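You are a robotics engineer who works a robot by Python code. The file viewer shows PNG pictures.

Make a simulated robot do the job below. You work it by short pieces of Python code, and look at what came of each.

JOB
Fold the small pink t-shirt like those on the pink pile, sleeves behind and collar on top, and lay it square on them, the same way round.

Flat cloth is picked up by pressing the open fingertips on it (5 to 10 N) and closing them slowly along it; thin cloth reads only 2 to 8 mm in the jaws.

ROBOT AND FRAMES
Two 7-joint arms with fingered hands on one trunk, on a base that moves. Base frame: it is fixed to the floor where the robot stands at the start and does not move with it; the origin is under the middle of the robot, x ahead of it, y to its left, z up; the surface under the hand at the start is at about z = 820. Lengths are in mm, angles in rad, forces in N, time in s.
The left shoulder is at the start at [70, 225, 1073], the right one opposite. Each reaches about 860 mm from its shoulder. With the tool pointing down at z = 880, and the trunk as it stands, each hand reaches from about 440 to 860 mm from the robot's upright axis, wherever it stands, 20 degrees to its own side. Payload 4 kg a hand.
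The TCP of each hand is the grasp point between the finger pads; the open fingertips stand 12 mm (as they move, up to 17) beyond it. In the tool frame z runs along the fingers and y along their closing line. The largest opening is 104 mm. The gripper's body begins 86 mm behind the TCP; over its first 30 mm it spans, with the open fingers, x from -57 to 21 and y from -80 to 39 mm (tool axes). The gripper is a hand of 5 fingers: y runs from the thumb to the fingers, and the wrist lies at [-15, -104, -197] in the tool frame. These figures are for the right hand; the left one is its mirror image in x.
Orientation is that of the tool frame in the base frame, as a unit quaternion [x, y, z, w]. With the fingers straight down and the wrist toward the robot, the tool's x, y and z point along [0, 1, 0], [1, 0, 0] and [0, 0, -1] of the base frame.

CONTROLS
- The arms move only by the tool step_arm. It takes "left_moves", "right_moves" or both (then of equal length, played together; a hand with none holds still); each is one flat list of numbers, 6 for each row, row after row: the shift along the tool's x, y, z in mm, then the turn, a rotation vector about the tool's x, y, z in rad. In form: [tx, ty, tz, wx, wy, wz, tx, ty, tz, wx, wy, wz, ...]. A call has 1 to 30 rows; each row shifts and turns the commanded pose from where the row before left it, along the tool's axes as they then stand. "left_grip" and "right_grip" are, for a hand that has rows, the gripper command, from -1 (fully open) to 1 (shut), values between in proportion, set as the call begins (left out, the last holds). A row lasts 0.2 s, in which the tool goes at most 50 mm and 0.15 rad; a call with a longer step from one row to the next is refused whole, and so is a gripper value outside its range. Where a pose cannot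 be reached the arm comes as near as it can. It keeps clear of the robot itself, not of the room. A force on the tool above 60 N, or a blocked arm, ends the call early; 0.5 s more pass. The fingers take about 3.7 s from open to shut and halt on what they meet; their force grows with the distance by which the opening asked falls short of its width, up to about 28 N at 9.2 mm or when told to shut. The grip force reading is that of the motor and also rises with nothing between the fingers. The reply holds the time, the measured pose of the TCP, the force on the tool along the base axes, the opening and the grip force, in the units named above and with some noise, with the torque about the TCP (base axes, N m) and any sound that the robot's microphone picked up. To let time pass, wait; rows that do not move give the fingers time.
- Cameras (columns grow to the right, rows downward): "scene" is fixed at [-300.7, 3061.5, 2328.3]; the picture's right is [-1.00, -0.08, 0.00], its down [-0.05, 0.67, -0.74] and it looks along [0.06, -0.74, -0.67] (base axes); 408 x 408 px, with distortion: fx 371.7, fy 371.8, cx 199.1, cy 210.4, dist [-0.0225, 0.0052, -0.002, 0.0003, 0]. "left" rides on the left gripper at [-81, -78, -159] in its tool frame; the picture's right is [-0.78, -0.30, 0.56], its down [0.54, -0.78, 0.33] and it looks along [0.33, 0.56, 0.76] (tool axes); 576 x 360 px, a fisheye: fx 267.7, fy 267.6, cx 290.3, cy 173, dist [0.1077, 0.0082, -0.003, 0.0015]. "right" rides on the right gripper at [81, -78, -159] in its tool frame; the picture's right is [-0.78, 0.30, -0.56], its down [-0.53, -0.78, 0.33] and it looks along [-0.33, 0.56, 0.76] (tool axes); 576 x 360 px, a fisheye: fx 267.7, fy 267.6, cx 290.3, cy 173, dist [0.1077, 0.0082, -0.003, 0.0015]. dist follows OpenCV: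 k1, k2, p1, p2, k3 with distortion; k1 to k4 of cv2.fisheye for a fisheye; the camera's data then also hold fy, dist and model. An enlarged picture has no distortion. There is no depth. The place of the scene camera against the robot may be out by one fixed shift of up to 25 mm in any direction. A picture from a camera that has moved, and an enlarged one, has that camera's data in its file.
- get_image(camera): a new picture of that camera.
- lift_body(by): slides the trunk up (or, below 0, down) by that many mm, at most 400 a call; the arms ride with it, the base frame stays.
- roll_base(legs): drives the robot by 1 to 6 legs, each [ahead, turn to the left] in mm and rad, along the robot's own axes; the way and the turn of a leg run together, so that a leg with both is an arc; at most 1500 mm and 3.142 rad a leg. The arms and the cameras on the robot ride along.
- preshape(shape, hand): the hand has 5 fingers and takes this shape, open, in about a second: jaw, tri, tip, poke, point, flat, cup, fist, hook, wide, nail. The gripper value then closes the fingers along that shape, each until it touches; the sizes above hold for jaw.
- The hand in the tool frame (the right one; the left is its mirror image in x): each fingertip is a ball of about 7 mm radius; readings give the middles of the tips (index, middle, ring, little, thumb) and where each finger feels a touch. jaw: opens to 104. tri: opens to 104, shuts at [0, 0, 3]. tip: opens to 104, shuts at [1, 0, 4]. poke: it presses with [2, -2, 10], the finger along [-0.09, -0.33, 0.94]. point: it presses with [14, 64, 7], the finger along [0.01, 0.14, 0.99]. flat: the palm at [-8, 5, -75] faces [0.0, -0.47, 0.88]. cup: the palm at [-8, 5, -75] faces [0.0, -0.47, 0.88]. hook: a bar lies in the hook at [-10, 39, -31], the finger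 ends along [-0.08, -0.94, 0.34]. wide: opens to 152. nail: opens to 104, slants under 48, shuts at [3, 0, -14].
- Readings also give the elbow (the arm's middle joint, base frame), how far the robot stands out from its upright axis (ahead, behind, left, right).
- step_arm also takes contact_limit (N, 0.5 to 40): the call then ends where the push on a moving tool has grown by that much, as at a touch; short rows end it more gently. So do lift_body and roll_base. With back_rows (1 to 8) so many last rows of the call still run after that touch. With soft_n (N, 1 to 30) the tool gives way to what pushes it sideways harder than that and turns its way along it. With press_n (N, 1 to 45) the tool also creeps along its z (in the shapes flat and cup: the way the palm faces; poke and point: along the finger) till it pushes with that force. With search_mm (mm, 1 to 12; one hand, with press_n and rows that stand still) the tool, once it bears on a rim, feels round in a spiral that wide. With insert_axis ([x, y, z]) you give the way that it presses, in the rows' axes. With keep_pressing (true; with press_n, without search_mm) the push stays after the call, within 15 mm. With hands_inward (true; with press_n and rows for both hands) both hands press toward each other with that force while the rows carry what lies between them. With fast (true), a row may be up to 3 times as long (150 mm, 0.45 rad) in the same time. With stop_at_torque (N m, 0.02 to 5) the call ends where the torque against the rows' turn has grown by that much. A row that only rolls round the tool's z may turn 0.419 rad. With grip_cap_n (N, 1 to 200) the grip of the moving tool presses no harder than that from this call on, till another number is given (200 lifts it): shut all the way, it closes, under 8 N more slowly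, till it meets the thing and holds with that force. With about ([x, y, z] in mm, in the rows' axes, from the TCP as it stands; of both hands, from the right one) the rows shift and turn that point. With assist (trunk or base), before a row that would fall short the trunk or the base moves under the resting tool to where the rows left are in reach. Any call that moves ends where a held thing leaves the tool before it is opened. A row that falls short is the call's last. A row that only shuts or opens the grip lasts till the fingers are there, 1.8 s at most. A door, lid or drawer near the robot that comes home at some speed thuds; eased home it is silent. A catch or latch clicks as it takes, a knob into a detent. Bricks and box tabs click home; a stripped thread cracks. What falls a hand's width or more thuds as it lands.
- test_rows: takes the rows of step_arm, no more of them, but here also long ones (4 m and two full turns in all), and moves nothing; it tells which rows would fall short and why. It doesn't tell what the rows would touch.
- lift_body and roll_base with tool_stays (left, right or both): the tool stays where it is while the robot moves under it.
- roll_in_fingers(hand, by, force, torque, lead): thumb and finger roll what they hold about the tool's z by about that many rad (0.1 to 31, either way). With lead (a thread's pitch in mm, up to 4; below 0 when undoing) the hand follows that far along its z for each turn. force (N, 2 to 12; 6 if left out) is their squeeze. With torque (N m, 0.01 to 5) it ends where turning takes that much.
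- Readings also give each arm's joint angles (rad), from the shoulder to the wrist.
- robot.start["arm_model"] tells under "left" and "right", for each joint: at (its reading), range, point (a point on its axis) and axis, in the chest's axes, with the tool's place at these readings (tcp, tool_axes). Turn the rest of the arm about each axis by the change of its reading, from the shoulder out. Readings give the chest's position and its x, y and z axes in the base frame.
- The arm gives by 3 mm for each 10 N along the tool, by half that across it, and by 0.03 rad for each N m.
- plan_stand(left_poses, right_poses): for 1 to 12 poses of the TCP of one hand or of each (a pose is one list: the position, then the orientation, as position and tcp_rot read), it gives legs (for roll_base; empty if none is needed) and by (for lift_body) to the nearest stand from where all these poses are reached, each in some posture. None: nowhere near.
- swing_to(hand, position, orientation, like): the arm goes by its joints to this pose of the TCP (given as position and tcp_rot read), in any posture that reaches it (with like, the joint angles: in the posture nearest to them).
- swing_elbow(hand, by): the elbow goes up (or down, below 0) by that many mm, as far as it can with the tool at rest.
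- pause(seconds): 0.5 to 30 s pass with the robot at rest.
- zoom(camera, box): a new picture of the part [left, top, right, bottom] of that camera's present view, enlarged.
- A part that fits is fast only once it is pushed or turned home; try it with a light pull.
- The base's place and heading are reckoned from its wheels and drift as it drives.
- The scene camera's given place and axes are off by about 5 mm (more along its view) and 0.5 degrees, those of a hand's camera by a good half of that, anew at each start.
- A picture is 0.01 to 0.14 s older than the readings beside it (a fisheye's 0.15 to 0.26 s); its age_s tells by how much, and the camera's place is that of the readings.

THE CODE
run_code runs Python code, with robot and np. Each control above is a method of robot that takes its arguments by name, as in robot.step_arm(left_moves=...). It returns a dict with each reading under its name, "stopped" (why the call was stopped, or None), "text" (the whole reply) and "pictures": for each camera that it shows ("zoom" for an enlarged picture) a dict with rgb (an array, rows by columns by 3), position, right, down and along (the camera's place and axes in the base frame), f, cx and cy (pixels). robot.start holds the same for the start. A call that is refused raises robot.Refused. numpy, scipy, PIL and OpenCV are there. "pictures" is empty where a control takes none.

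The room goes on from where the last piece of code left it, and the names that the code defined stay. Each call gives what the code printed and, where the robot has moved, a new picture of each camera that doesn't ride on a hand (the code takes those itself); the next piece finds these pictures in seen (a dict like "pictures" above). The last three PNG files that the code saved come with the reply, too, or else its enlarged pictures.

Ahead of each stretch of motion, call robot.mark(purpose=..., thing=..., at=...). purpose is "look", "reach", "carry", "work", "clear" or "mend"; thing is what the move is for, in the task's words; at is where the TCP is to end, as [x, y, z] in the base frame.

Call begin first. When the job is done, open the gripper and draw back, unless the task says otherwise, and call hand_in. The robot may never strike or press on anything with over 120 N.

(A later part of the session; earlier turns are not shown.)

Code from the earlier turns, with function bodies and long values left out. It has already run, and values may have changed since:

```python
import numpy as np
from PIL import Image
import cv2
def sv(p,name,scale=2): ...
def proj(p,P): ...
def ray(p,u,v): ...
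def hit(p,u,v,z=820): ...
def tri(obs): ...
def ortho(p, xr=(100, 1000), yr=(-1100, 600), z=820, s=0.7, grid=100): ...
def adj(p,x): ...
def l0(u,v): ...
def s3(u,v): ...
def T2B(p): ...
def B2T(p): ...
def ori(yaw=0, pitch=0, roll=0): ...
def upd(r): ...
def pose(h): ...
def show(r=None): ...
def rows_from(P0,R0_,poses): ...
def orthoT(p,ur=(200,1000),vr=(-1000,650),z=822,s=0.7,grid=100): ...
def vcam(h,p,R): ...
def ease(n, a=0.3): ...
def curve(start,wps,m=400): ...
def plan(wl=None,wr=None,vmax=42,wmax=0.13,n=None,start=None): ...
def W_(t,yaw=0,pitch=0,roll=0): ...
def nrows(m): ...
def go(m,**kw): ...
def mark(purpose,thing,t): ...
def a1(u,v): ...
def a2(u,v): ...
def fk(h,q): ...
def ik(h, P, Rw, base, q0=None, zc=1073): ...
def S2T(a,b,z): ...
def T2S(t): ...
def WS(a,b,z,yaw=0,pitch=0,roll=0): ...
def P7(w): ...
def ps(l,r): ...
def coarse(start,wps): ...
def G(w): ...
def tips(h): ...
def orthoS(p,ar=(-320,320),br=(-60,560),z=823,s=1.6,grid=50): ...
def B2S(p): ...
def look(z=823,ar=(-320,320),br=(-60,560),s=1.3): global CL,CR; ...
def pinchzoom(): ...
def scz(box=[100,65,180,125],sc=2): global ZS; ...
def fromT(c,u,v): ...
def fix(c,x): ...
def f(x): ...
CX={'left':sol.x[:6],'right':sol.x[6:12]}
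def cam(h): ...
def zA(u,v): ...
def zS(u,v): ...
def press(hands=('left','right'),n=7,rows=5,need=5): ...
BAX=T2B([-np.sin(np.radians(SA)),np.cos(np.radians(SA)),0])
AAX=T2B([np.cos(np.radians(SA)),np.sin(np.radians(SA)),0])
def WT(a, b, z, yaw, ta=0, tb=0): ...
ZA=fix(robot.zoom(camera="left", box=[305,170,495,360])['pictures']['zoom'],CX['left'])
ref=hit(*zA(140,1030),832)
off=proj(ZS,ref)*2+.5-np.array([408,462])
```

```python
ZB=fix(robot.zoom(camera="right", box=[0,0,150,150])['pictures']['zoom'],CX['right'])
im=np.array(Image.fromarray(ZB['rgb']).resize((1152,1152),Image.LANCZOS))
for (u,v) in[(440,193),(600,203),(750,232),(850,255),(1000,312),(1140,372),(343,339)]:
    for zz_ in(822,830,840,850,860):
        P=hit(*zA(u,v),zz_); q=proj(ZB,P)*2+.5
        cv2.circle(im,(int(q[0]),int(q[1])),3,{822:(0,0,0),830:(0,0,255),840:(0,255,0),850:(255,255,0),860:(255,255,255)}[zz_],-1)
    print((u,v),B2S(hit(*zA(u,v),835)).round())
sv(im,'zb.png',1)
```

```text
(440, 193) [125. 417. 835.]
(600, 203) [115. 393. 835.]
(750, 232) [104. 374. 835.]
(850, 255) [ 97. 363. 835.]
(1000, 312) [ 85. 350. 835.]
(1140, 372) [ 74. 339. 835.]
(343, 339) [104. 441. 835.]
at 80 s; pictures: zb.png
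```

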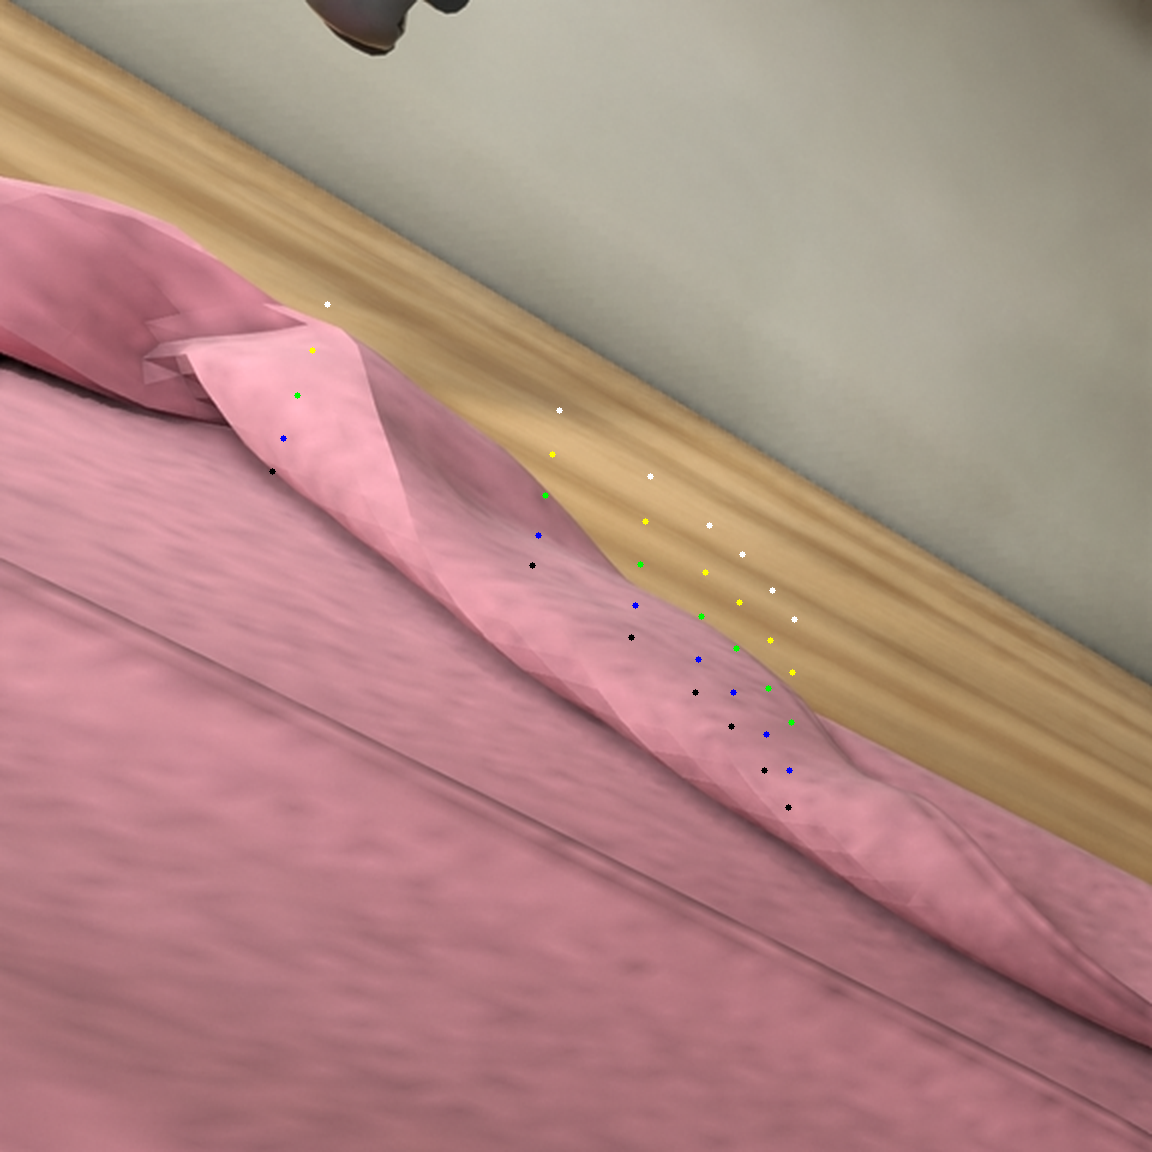

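```python
mark("mend","far flap at the hem of the small pink t-shirt",S2T(44,488,845))
m=plan([WS(150,400,880,-25),WS(152,371,836,-41)],None,vmax=28)
print(robot.test_rows(**m)['text'].split('\n')[0])
r=go(m,left_grip=G(9))
r=go(plan([WS(125,394,835,-41),WS(110,407,843,-41),WS(90,425,846,-41),WS(54,457,846,-41),WS(44,488,845,-41)],None,vmax=14))
look(z=830,ar=(-150,250)); scz([108,85,146,123])
```

```text
every row is in reach
left T [751.7 111.6 835.2] z [ 0.  0. -1.] y [ 0.7  -0.71  0.  ] F [-0.2  0.1  0.9] w 9.1 gf 0.1 elb [ 468.  372. 1164.]
right T [ 557.7 -105.4  860.1] z [ 0.61 -0.04 -0.79] y [ 0.78 -0.15  0.61] F [ 0.1  0.  -1.6] w 0.0 gf 27.4 elb [ 230. -380.  936.]
t 82.1 base [97.9, -41.7, -0.426] chest [94.5, -43.1, 1223.7]
left T [653.2 237.5 845.8] z [ 0.  0. -1.] y [ 0.7  -0.71  0.  ] F [-0.6 -1.2  1.1] w 9.1 gf 0.0 elb [ 374.  486. 1194.]
right T [ 557.6 -105.2  860.2] z [ 0.62 -0.04 -0.79] y [ 0.77 -0.15  0.61] F [-0.6  0.4 -1.6] w 0.0 gf 27.6 elb [ 230. -380.  933.]
t 85.8 base [97.9, -41.7, -0.426] chest [94.5, -42.8, 1221.1]
left S [ 44.3 488.8 845.8] tips [[49.0, 477.0, 841.0], [60.0, 490.0, 842.0], [72.0, 502.0, 845.0], [83.0, 512.0, 857.0], [35.0, 497.0, 842.0]]
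right S [-24.7 139.8 860.2] tips [[-17.0, 145.0, 859.0], [-23.0, 129.0, 858.0], [-26.0, 113.0, 858.0], [-33.0, 97.0, 868.0], [-27.0, 140.0, 853.0]]
at 86 s; pictures: scene, hands.png, ortho.png, sz.png
```

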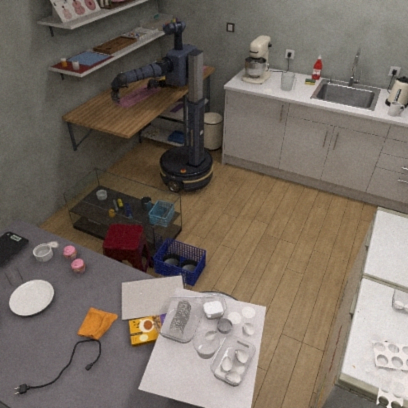

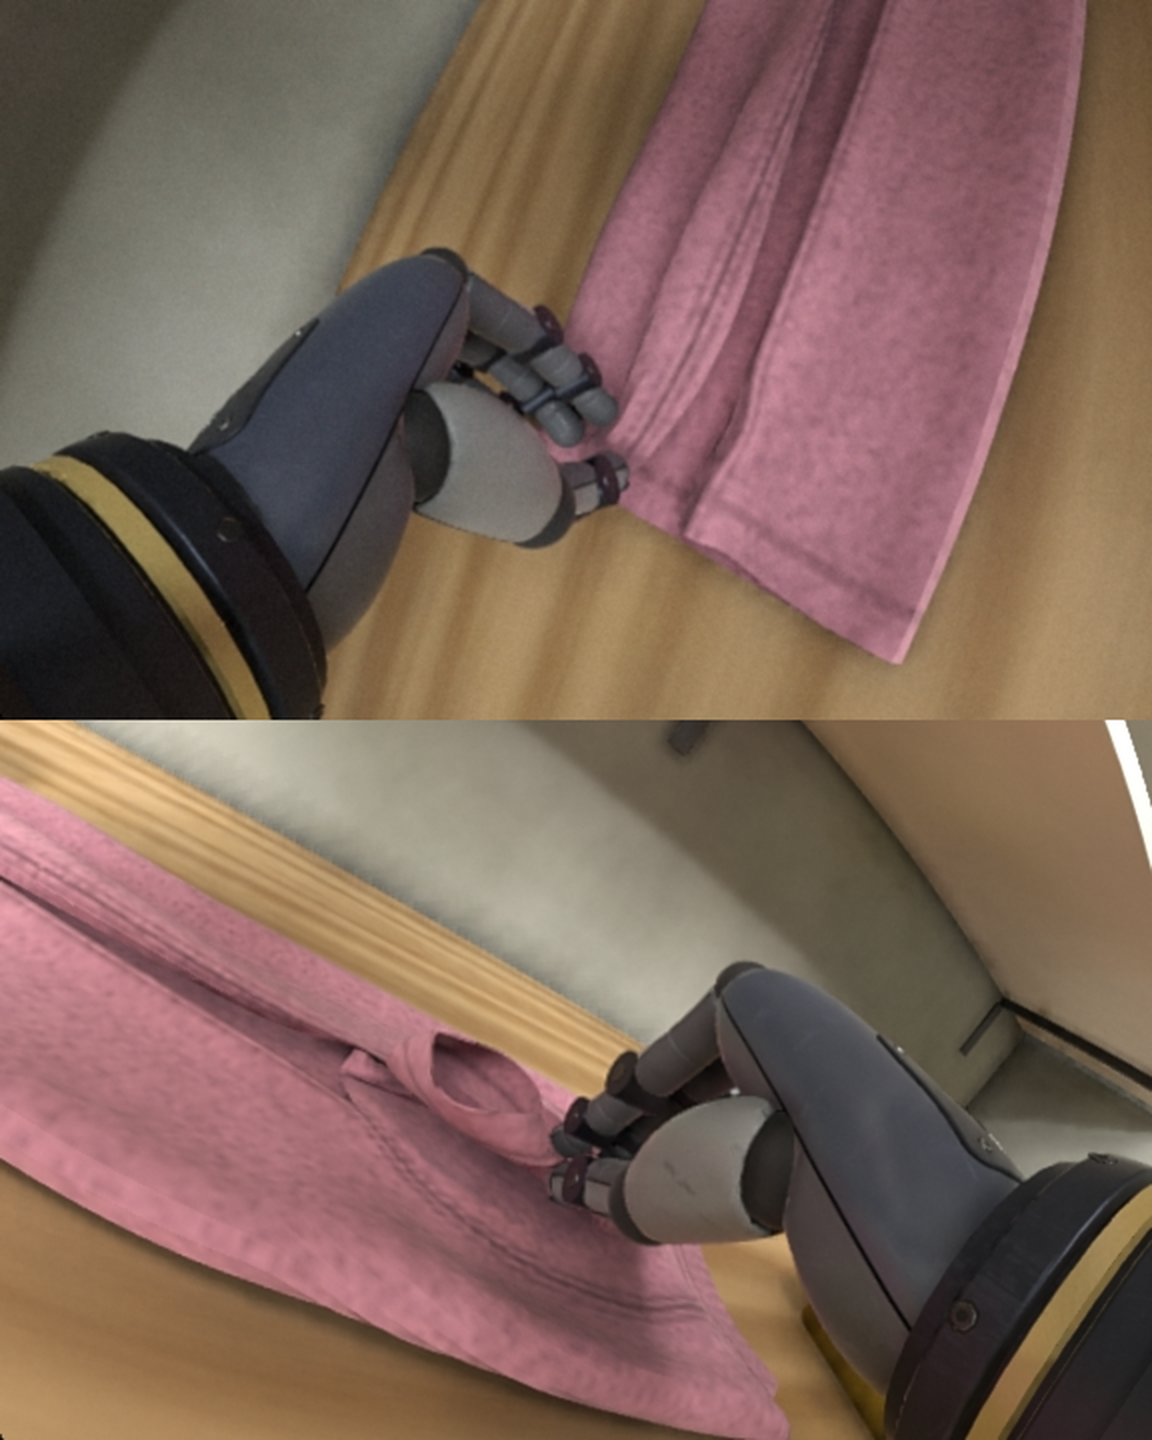

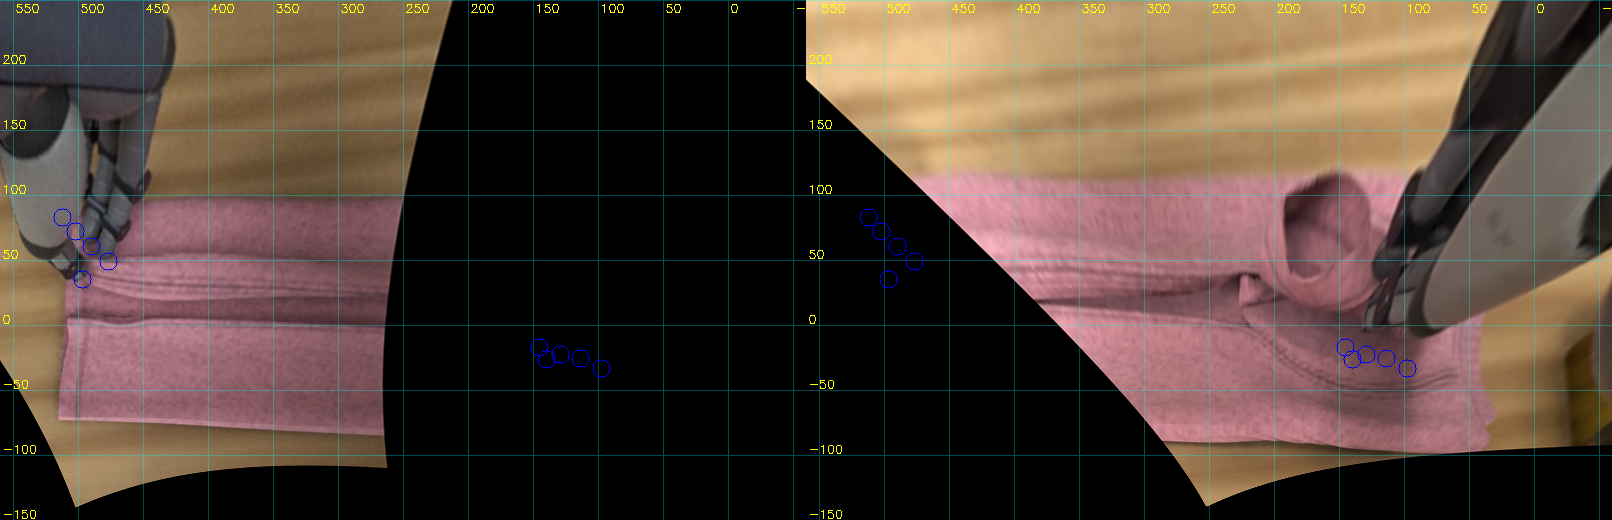

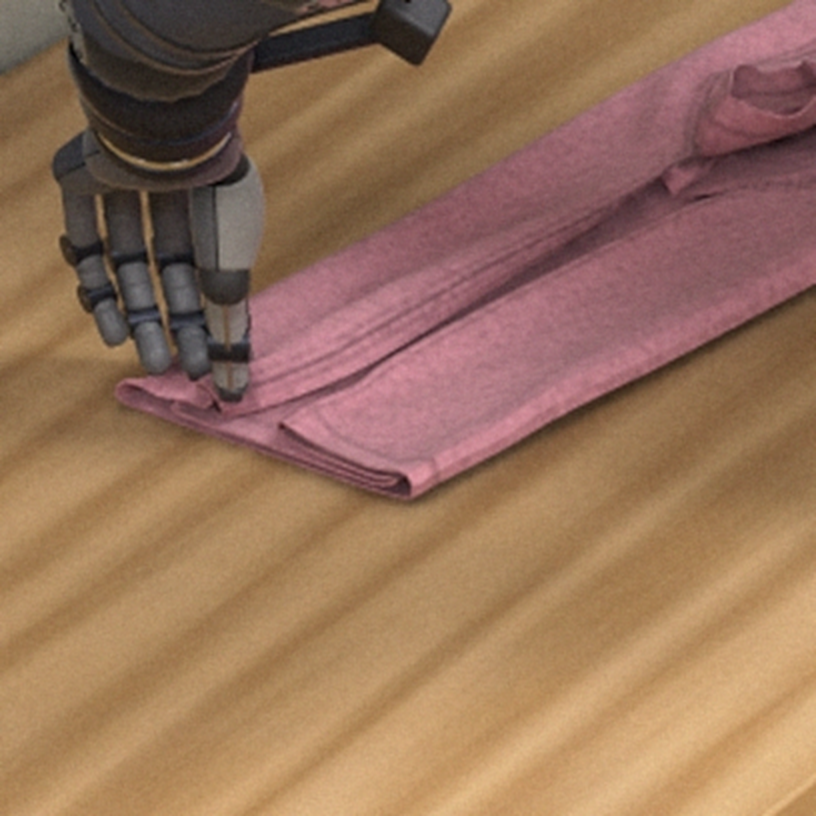

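```python
mark("work","smooth the far side and sleeve",S2T(-112,136,880))
r=go(plan([WS(58,478,843,-41),WS(80,472,842,-41)],[WT(-16,141,864,-3,6)],n=7,vmax=14),right_grip=G(40))
r=go(plan([WS(90,470,845,-43),WS(90,455,885,-55),WS(80,380,930,-75)],[WT(-45,140,856,0,-8),WT(-108,136,855,4,-8),WT(-118,130,885,12,-2)],vmax=18),left_grip=G(50))
look(z=832,ar=(-200,200)); scz([108,72,168,122])
```

```text
left T [687.2 217.5 841.9] z [-0.  0. -1.] y [ 0.7  -0.72 -0.  ] F [-3.6  0.5  0. ] w 9.1 gf 0.0 elb [ 402.  462. 1185.]
right T [ 566.5 -104.6  864.1] z [ 0.1  -0.   -0.99] y [ 0.99 -0.13  0.1 ] F [-0.6 -0.2 -1.3] w 40.2 gf 0.0 elb [ 295. -359.  946.]
t 87.6 base [97.9, -41.6, -0.426] chest [94.7, -43.0, 1222.2]
left T [680.4 125.5 929.7] z [ 0.01  0.   -1.  ] y [ 0.19 -0.98 -0.  ] F [-0.9  1.1  0.8] w 50.0 gf 0.0 elb [ 441.  423. 1199.]
right T [ 464.3 -107.9  885.3] z [-0.04 -0.01 -1.  ] y [ 0.99  0.13 -0.04] F [-1.   1.  -1.8] w 40.2 gf 0.0 elb [ 266. -396.  953.]
t 92.0 base [97.9, -41.7, -0.426] chest [94.7, -43.1, 1221.4]
left S [ 80.1 379.3 929.7] tips [[83.0, 347.0, 925.0], [99.0, 351.0, 926.0], [116.0, 355.0, 930.0], [130.0, 356.0, 943.0], [71.0, 411.0, 927.0]]
right S [-117.5  130.   885.3] tips [[-93.0, 141.0, 880.0], [-89.0, 124.0, 881.0], [-86.0, 109.0, 883.0], [-80.0, 93.0, 896.0], [-145.0, 124.0, 884.0]]
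at 92 s; pictures: scene, hands.png, ortho.png, sz.png
```

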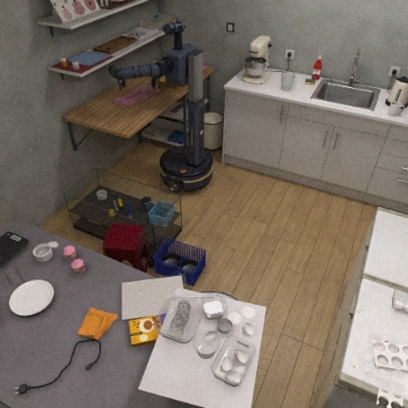

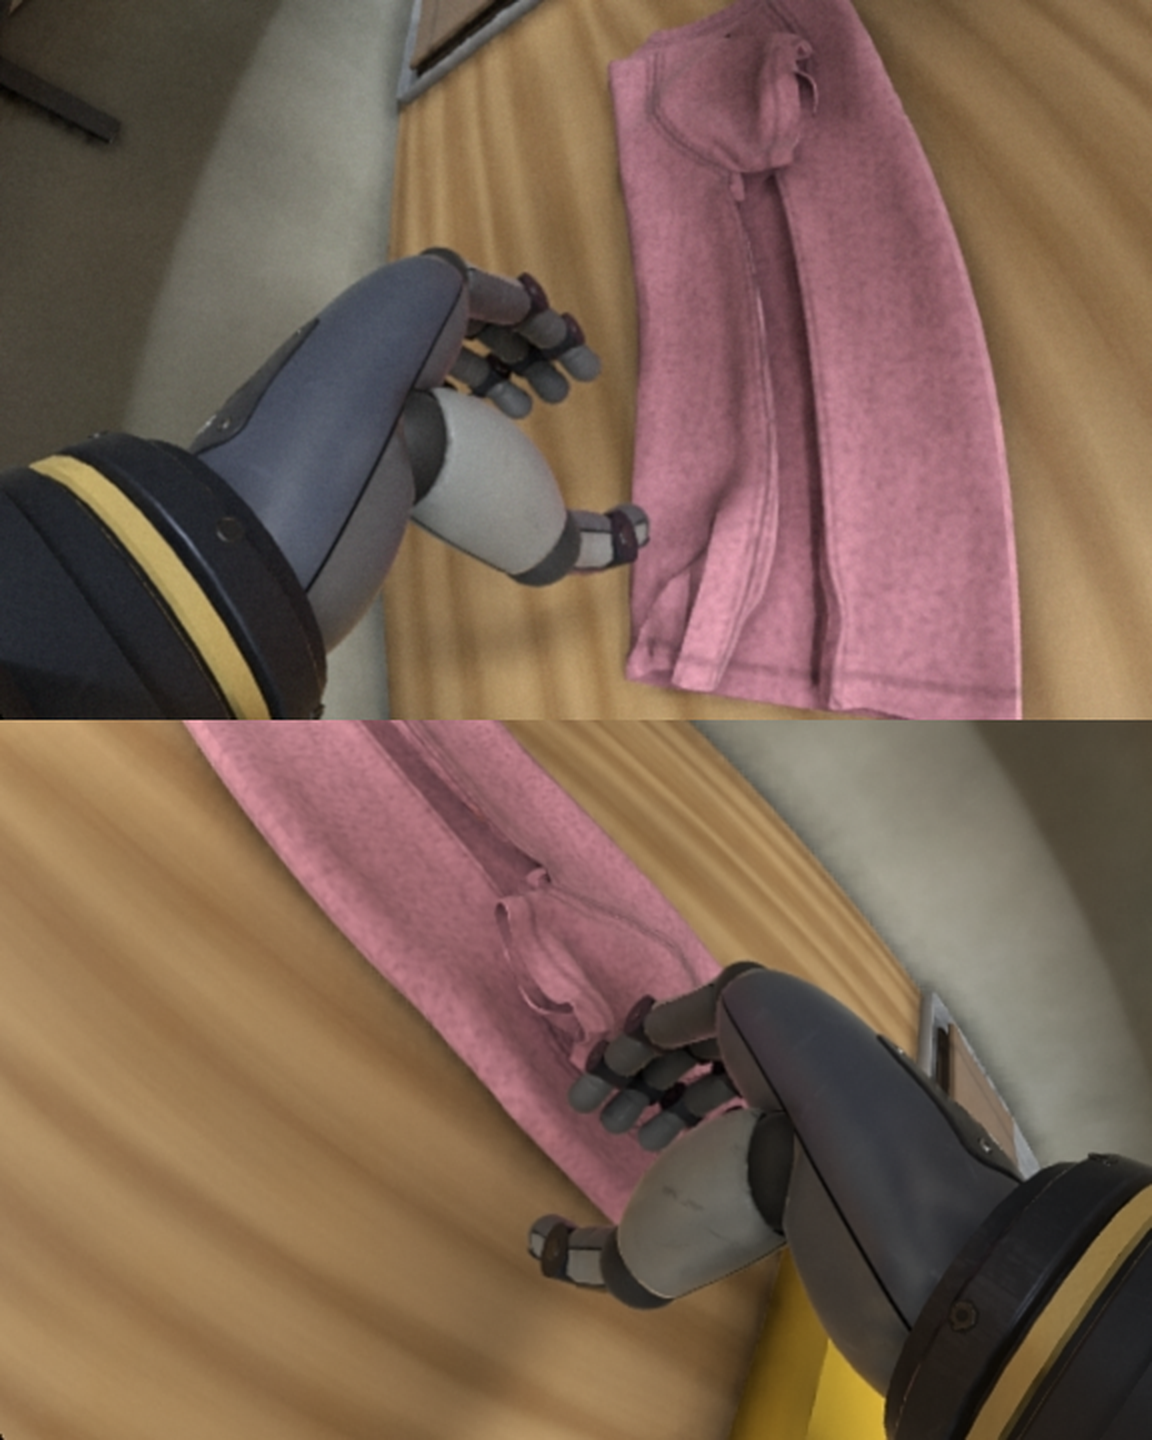

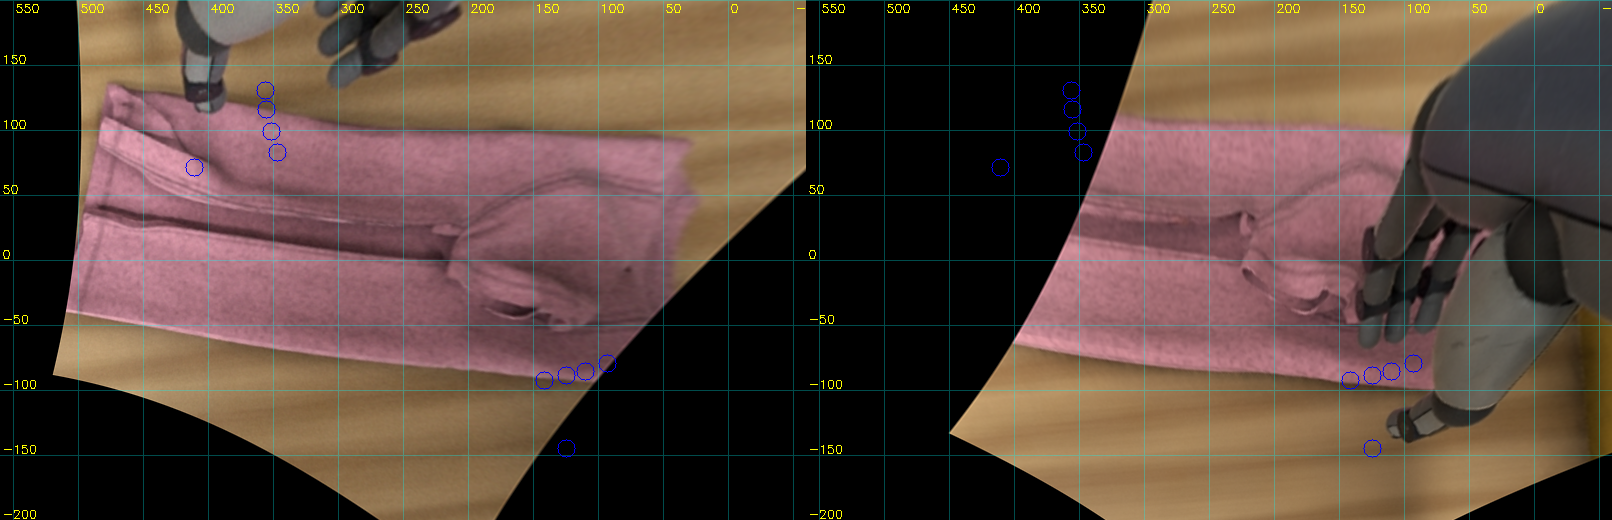

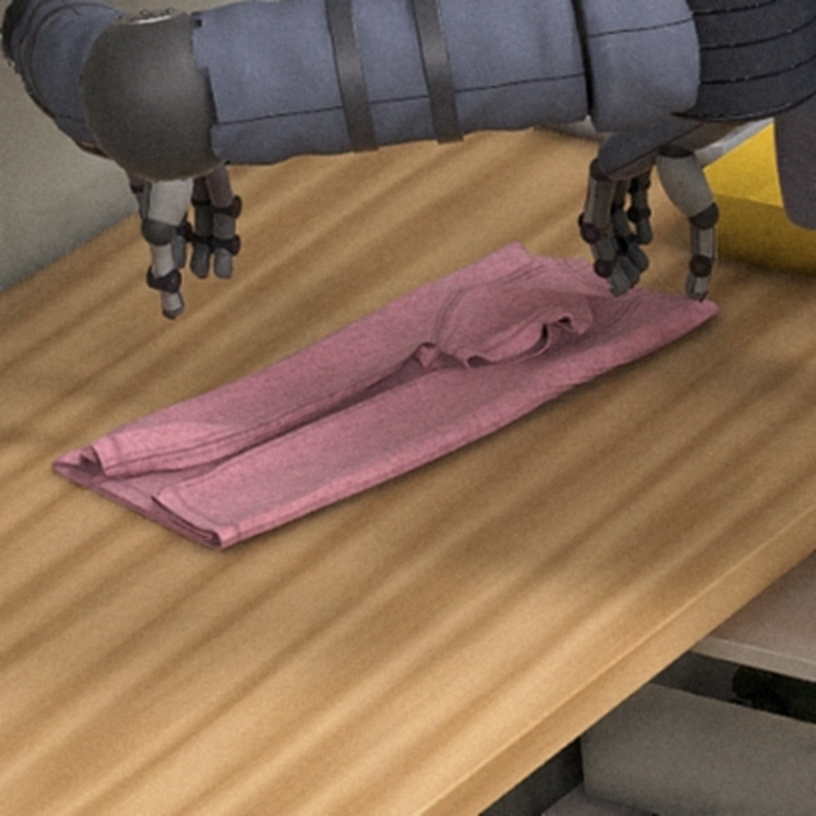

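```python
ZA=fix(robot.zoom(camera="left", box=[300,180,480,360])['pictures']['zoom'],CX['left']); sv(ZA,'za.png',2)
ZB=fix(robot.zoom(camera="left", box=[300,0,450,150])['pictures']['zoom'],CX['left']); sv(ZB,'zb.png',2)
scz([108,94,132,118])
```

```text
at 92 s; pictures: za.png, zb.png, sz.png
```

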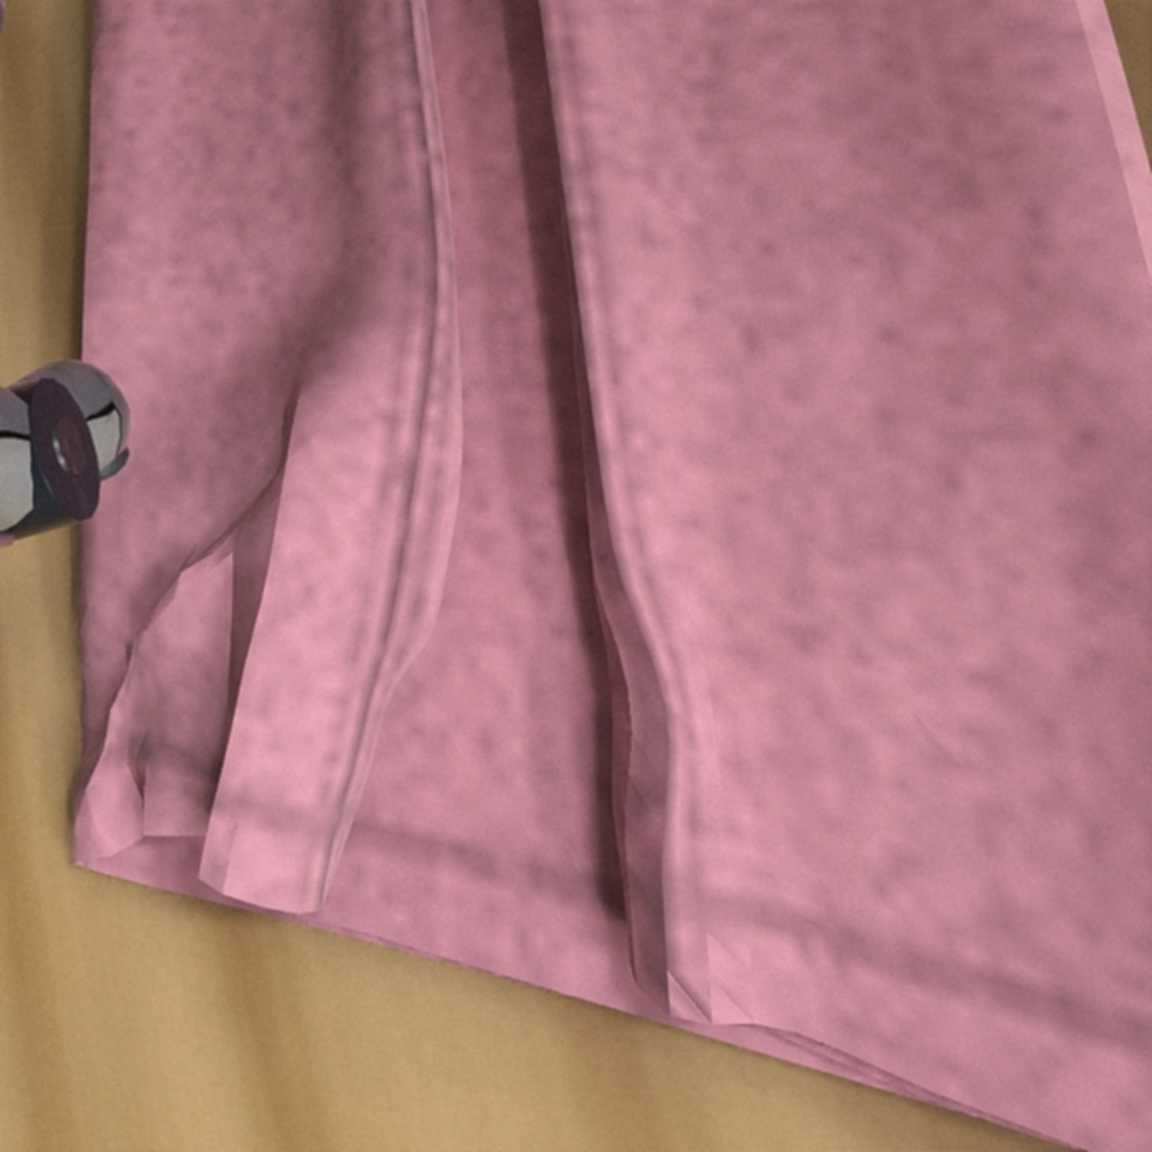

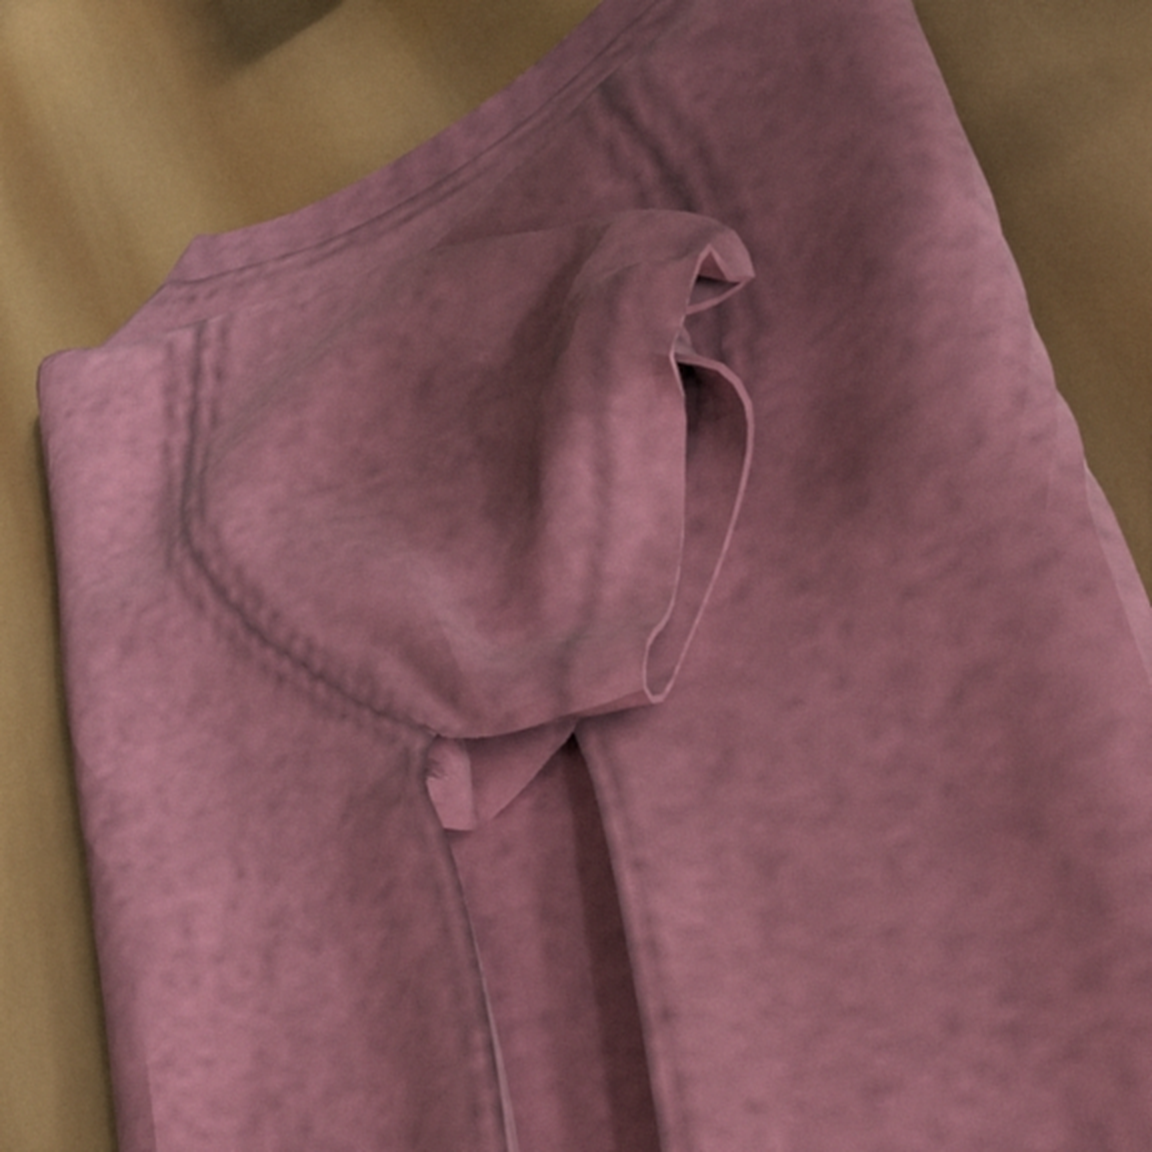

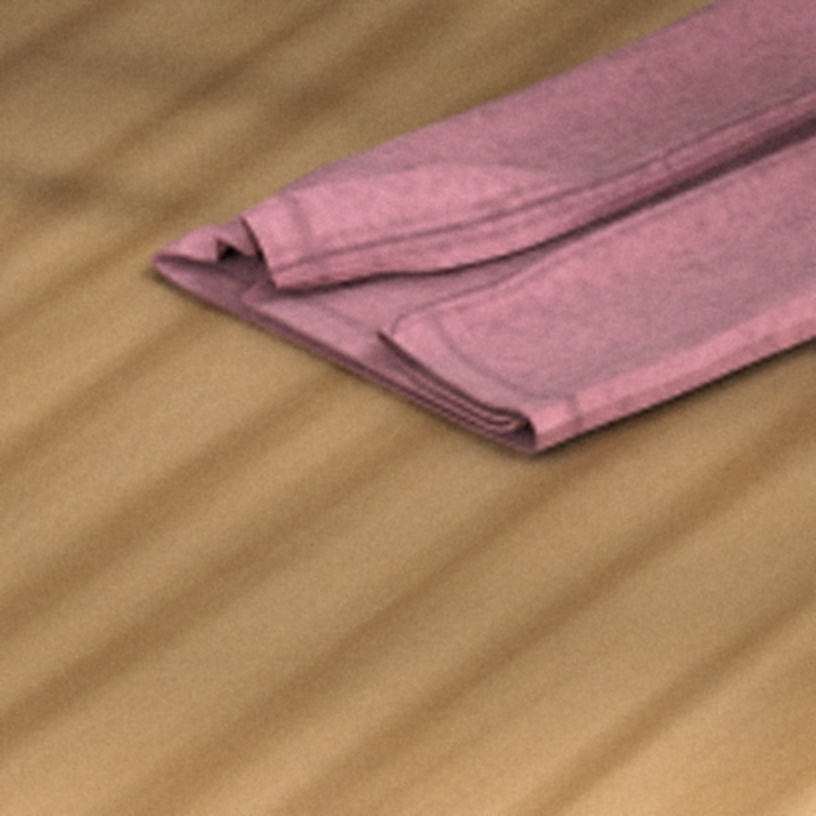

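```python
mark("mend","hem end of the small pink t-shirt",S2T(-52,468,838))
r=go(plan([WS(116,440,880,-80),WS(120,450,847,-80)],None,vmax=30),left_grip=G(22))
r=go(plan([WS(100,454,845.5,-80),WS(62,462,846,-80),WS(35,464,854,-80),WS(-8,464,852,-80),WS(-15,464,840,-80)],None,vmax=16))
if press(('left',),n=5,rows=4,need=3.5):
    r=upd(robot.step_arm(left_moves=rows_from(*pose('left'),[(pose('left')[0]+s*(-37*AAX+3*BAX),pose('left')[1]) for s in ease(7)])+[0]*6,press_n=5)); show(r)
look(z=830,ar=(-200,200)); scz([108,72,168,122])
```

```text
left T [725.7 193.2 846.5] z [-0. -0. -1.] y [ 0.1 -1.   0. ] F [-0.2 -0.7  2.4] w 20.3 gf 0.0 elb [ 451.  393. 1143.]
right T [ 464.  -107.9  885.1] z [-0.04 -0.   -1.  ] y [ 0.99  0.13 -0.04] F [-1.1  1.5 -1.8] w 40.2 gf 0.0 elb [ 266. -396.  954.]
t 93.6 base [97.9, -41.7, -0.426] chest [94.5, -43.1, 1222.2]
left T [592.4 217.7 840.3] z [-0.  0. -1.] y [ 0.09 -1.   -0.  ] F [-0.2  0.7  1.9] w 20.3 gf 0.1 elb [ 365.  487. 1162.]
right T [ 464.  -107.8  885. ] z [-0.04 -0.01 -1.  ] y [ 0.99  0.13 -0.04] F [-0.8  1.3 -1.6] w 40.2 gf 0.1 elb [ 265. -396.  955.]
t 96.9 base [97.9, -41.7, -0.426] chest [94.4, -42.9, 1223.0]
press [2.5] [837.2]
press [3.2] [835.7]
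press [6.2] [835.3]
left T [556.9 222.3 835.1] z [ 0.  0. -1.] y [ 0.09 -1.   -0.  ] F [2.5 0.3 5.2] w 23.8 gf 0.0 elb [ 341.  502. 1164.]
right T [ 464. -108.  885.] z [-0.04 -0.01 -1.  ] y [ 0.99  0.13 -0.04] F [-0.8  1.3 -1.7] w 40.2 gf 0.1 elb [ 265. -396.  955.]
t 101.9 base [97.9, -41.7, -0.426] chest [94.2, -43.1, 1223.0]
left S [-50.5 466.3 835.1] tips [[-54.0, 448.0, 830.0], [-37.0, 449.0, 831.0], [-20.0, 452.0, 835.0], [-5.0, 453.0, 848.0], [-53.0, 485.0, 832.0]]
right S [-117.8  129.9  885. ] tips [[-93.0, 141.0, 880.0], [-89.0, 124.0, 881.0], [-86.0, 109.0, 883.0], [-80.0, 93.0, 896.0], [-146.0, 124.0, 883.0]]
at 102 s; pictures: scene, hands.png, ortho.png, sz.png
```

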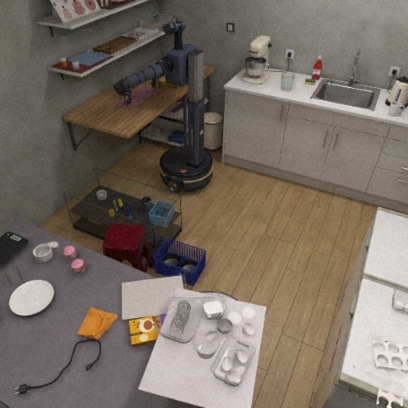

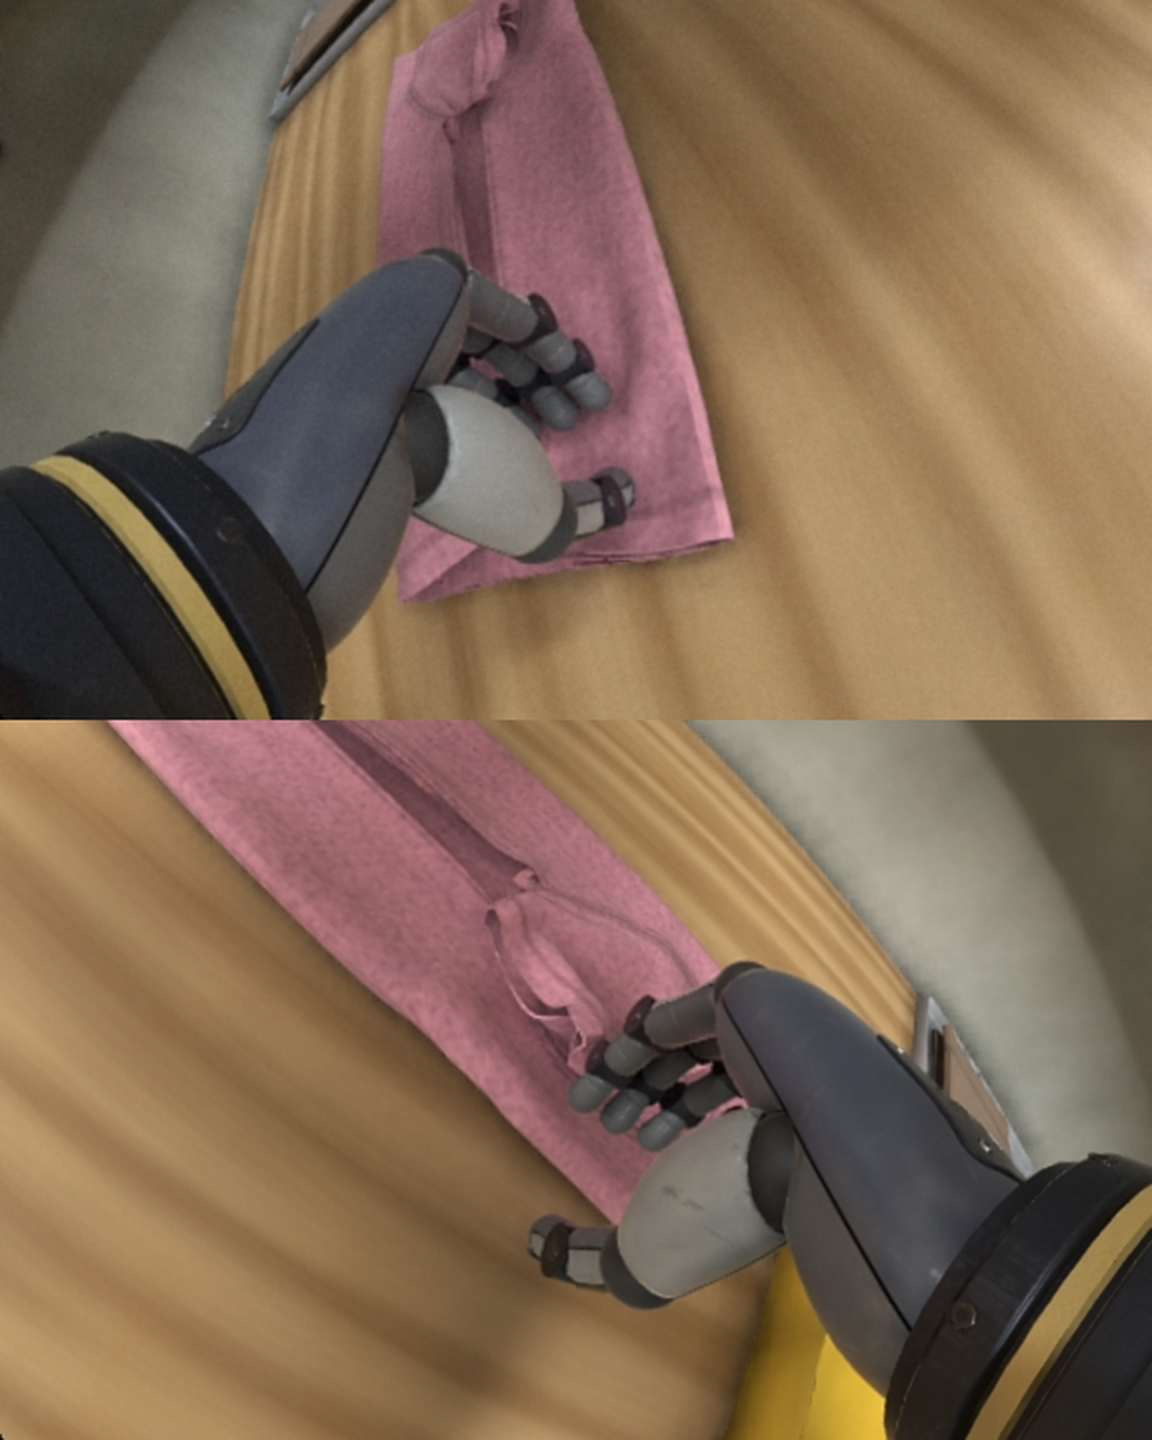

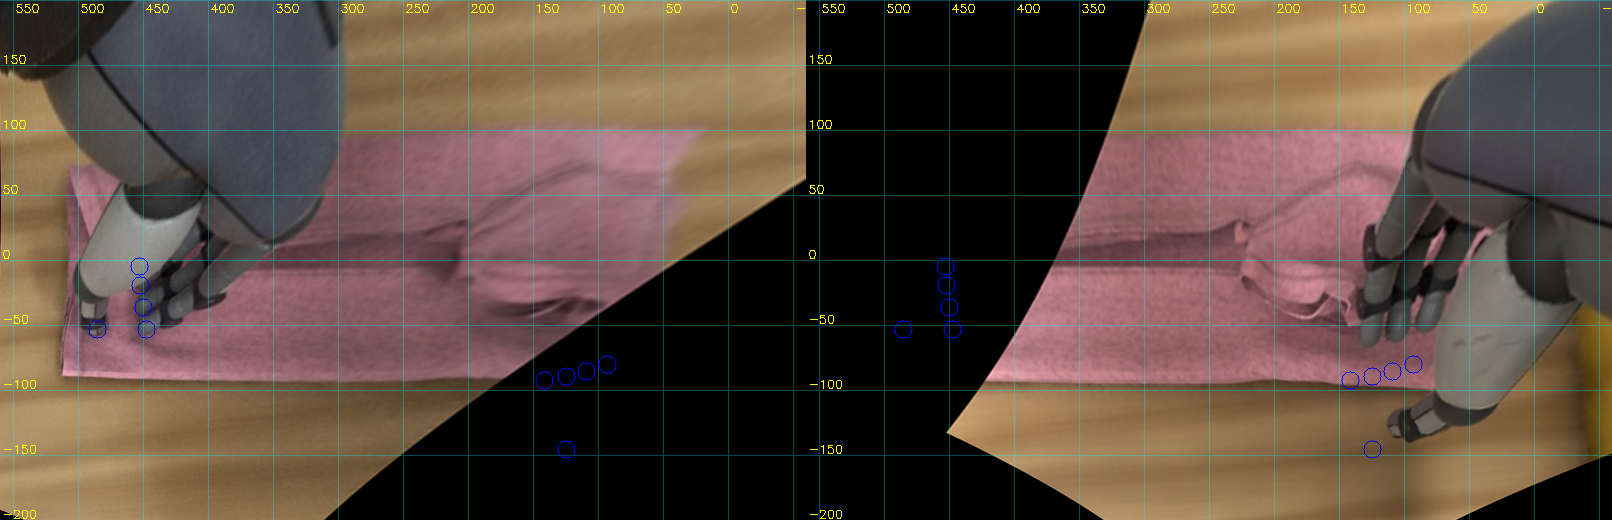

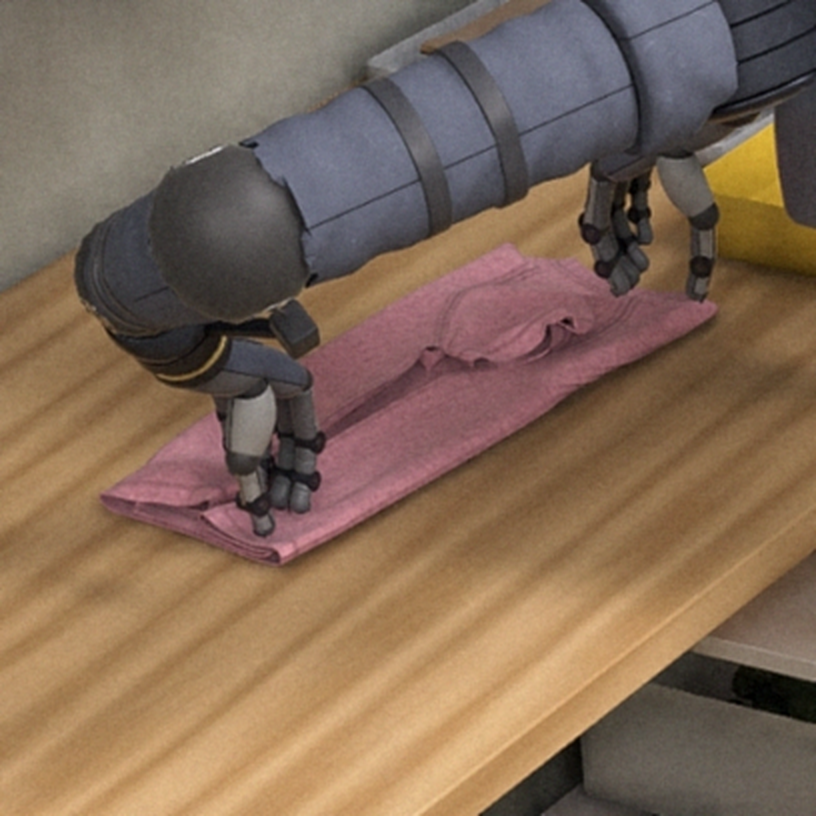

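```python
def tst(wl,wr,**k):
    m=plan(wl,wr,**k); n=nrows(m)
    if n>30: m=plan(wl,wr,vmax=150,wmax=0.6,n=30)
    return [l for l in robot.test_rows(**m)['text'].split('\n') if 'fingertips' not in l]
gl=[WS(-50,466,865,-80),WS(30,300,930,-88),WS(68,70,885,-90),WS(68,55,862,-90)]
gr=[WS(-105,100,905,45),WS(-72,60,885,85),WS(-68,55,862,90)]
print(tst(gl,gr))
for tl,tr in((38,-30),(30,-15),(25,0)):
    fl=[WS(68,80,838,-90),WS(68,135,895,-90,tl*.3),WS(68,255,950,-90,tl*.65),WS(68,375,920,-90,tl*.9),WS(68,440,872,-90,tl)]
    fr=[WS(-68,80,838,90),WS(-68,135,895,90,tr*.3),WS(-68,255,950,90,tr*.65),WS(-68,375,920,90,tr*.9),WS(-68,440,872,90,tr)]
    print(tl,tr,[l for l in robot.test_rows(left_moves=coarse(pose('left'),gl+[gl[-1]]+fl),right_moves=coarse(pose('right'),[pose('right')]+gr+[gr[-1]]+fr))['text'].split('\n') if 'fingertips' not in l])
```

```text
['every row is in reach']
38 -30 ["right hand would fall short: row 10 (row 10: the arm would meet the robot's body; short by 20.0 mm and 0.017 rad; no clear posture reaches the last pose from here; it does with the tool turned by [0.244, 0.07, -0.087] rad about the base axes; with assist the robot looks for a place from which the rows are in reach)"]
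30 -15 ['every row is in reach']
25 0 ['every row is in reach']
at 102 s; pictures: scene
```

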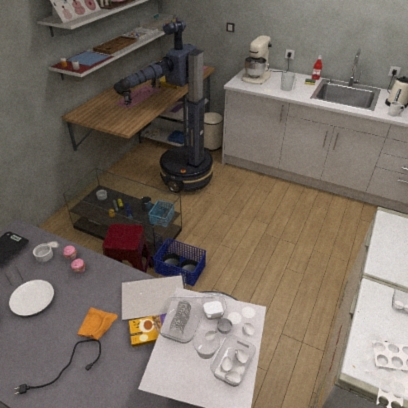

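```python
mark("reach","shoulders of the small pink t-shirt",S2T(68,55,862))
r=go(plan(gl,gr),left_grip=G(50),right_grip=G(50))
look(z=826,ar=(-160,160),br=(-60,300),s=2.2); scz([108,72,168,122])
```

```text
left T [ 643.  -196.2  859. ] z [-0.01  0.   -1.  ] y [-0.07 -1.   -0.  ] F [-0.7  0.6  1.9] w 50.8 gf 0.0 elb [ 493.  153. 1130.]
right T [ 507.8 -185.8  861.4] z [-0.    0.01 -1.  ] y [0.07 1.   0.01] F [-0.2  0.5 -0.8] w 50.0 gf 0.1 elb [ 278. -494. 1055.]
t 106.4 base [97.9, -41.7, -0.426] chest [94.4, -43.1, 1222.5]
left S [ 67.4  55.6 859. ] tips [[61.0, 24.0, 854.0], [79.0, 23.0, 855.0], [96.0, 23.0, 859.0], [111.0, 21.0, 871.0], [67.0, 89.0, 856.0]]
right S [-68.2  55.6 861.4] tips [[-75.0, 88.0, 858.0], [-57.0, 88.0, 857.0], [-43.0, 89.0, 861.0], [-25.0, 91.0, 873.0], [-68.0, 22.0, 858.0]]
at 106 s; pictures: scene, hands.png, ortho.png, sz.png
```

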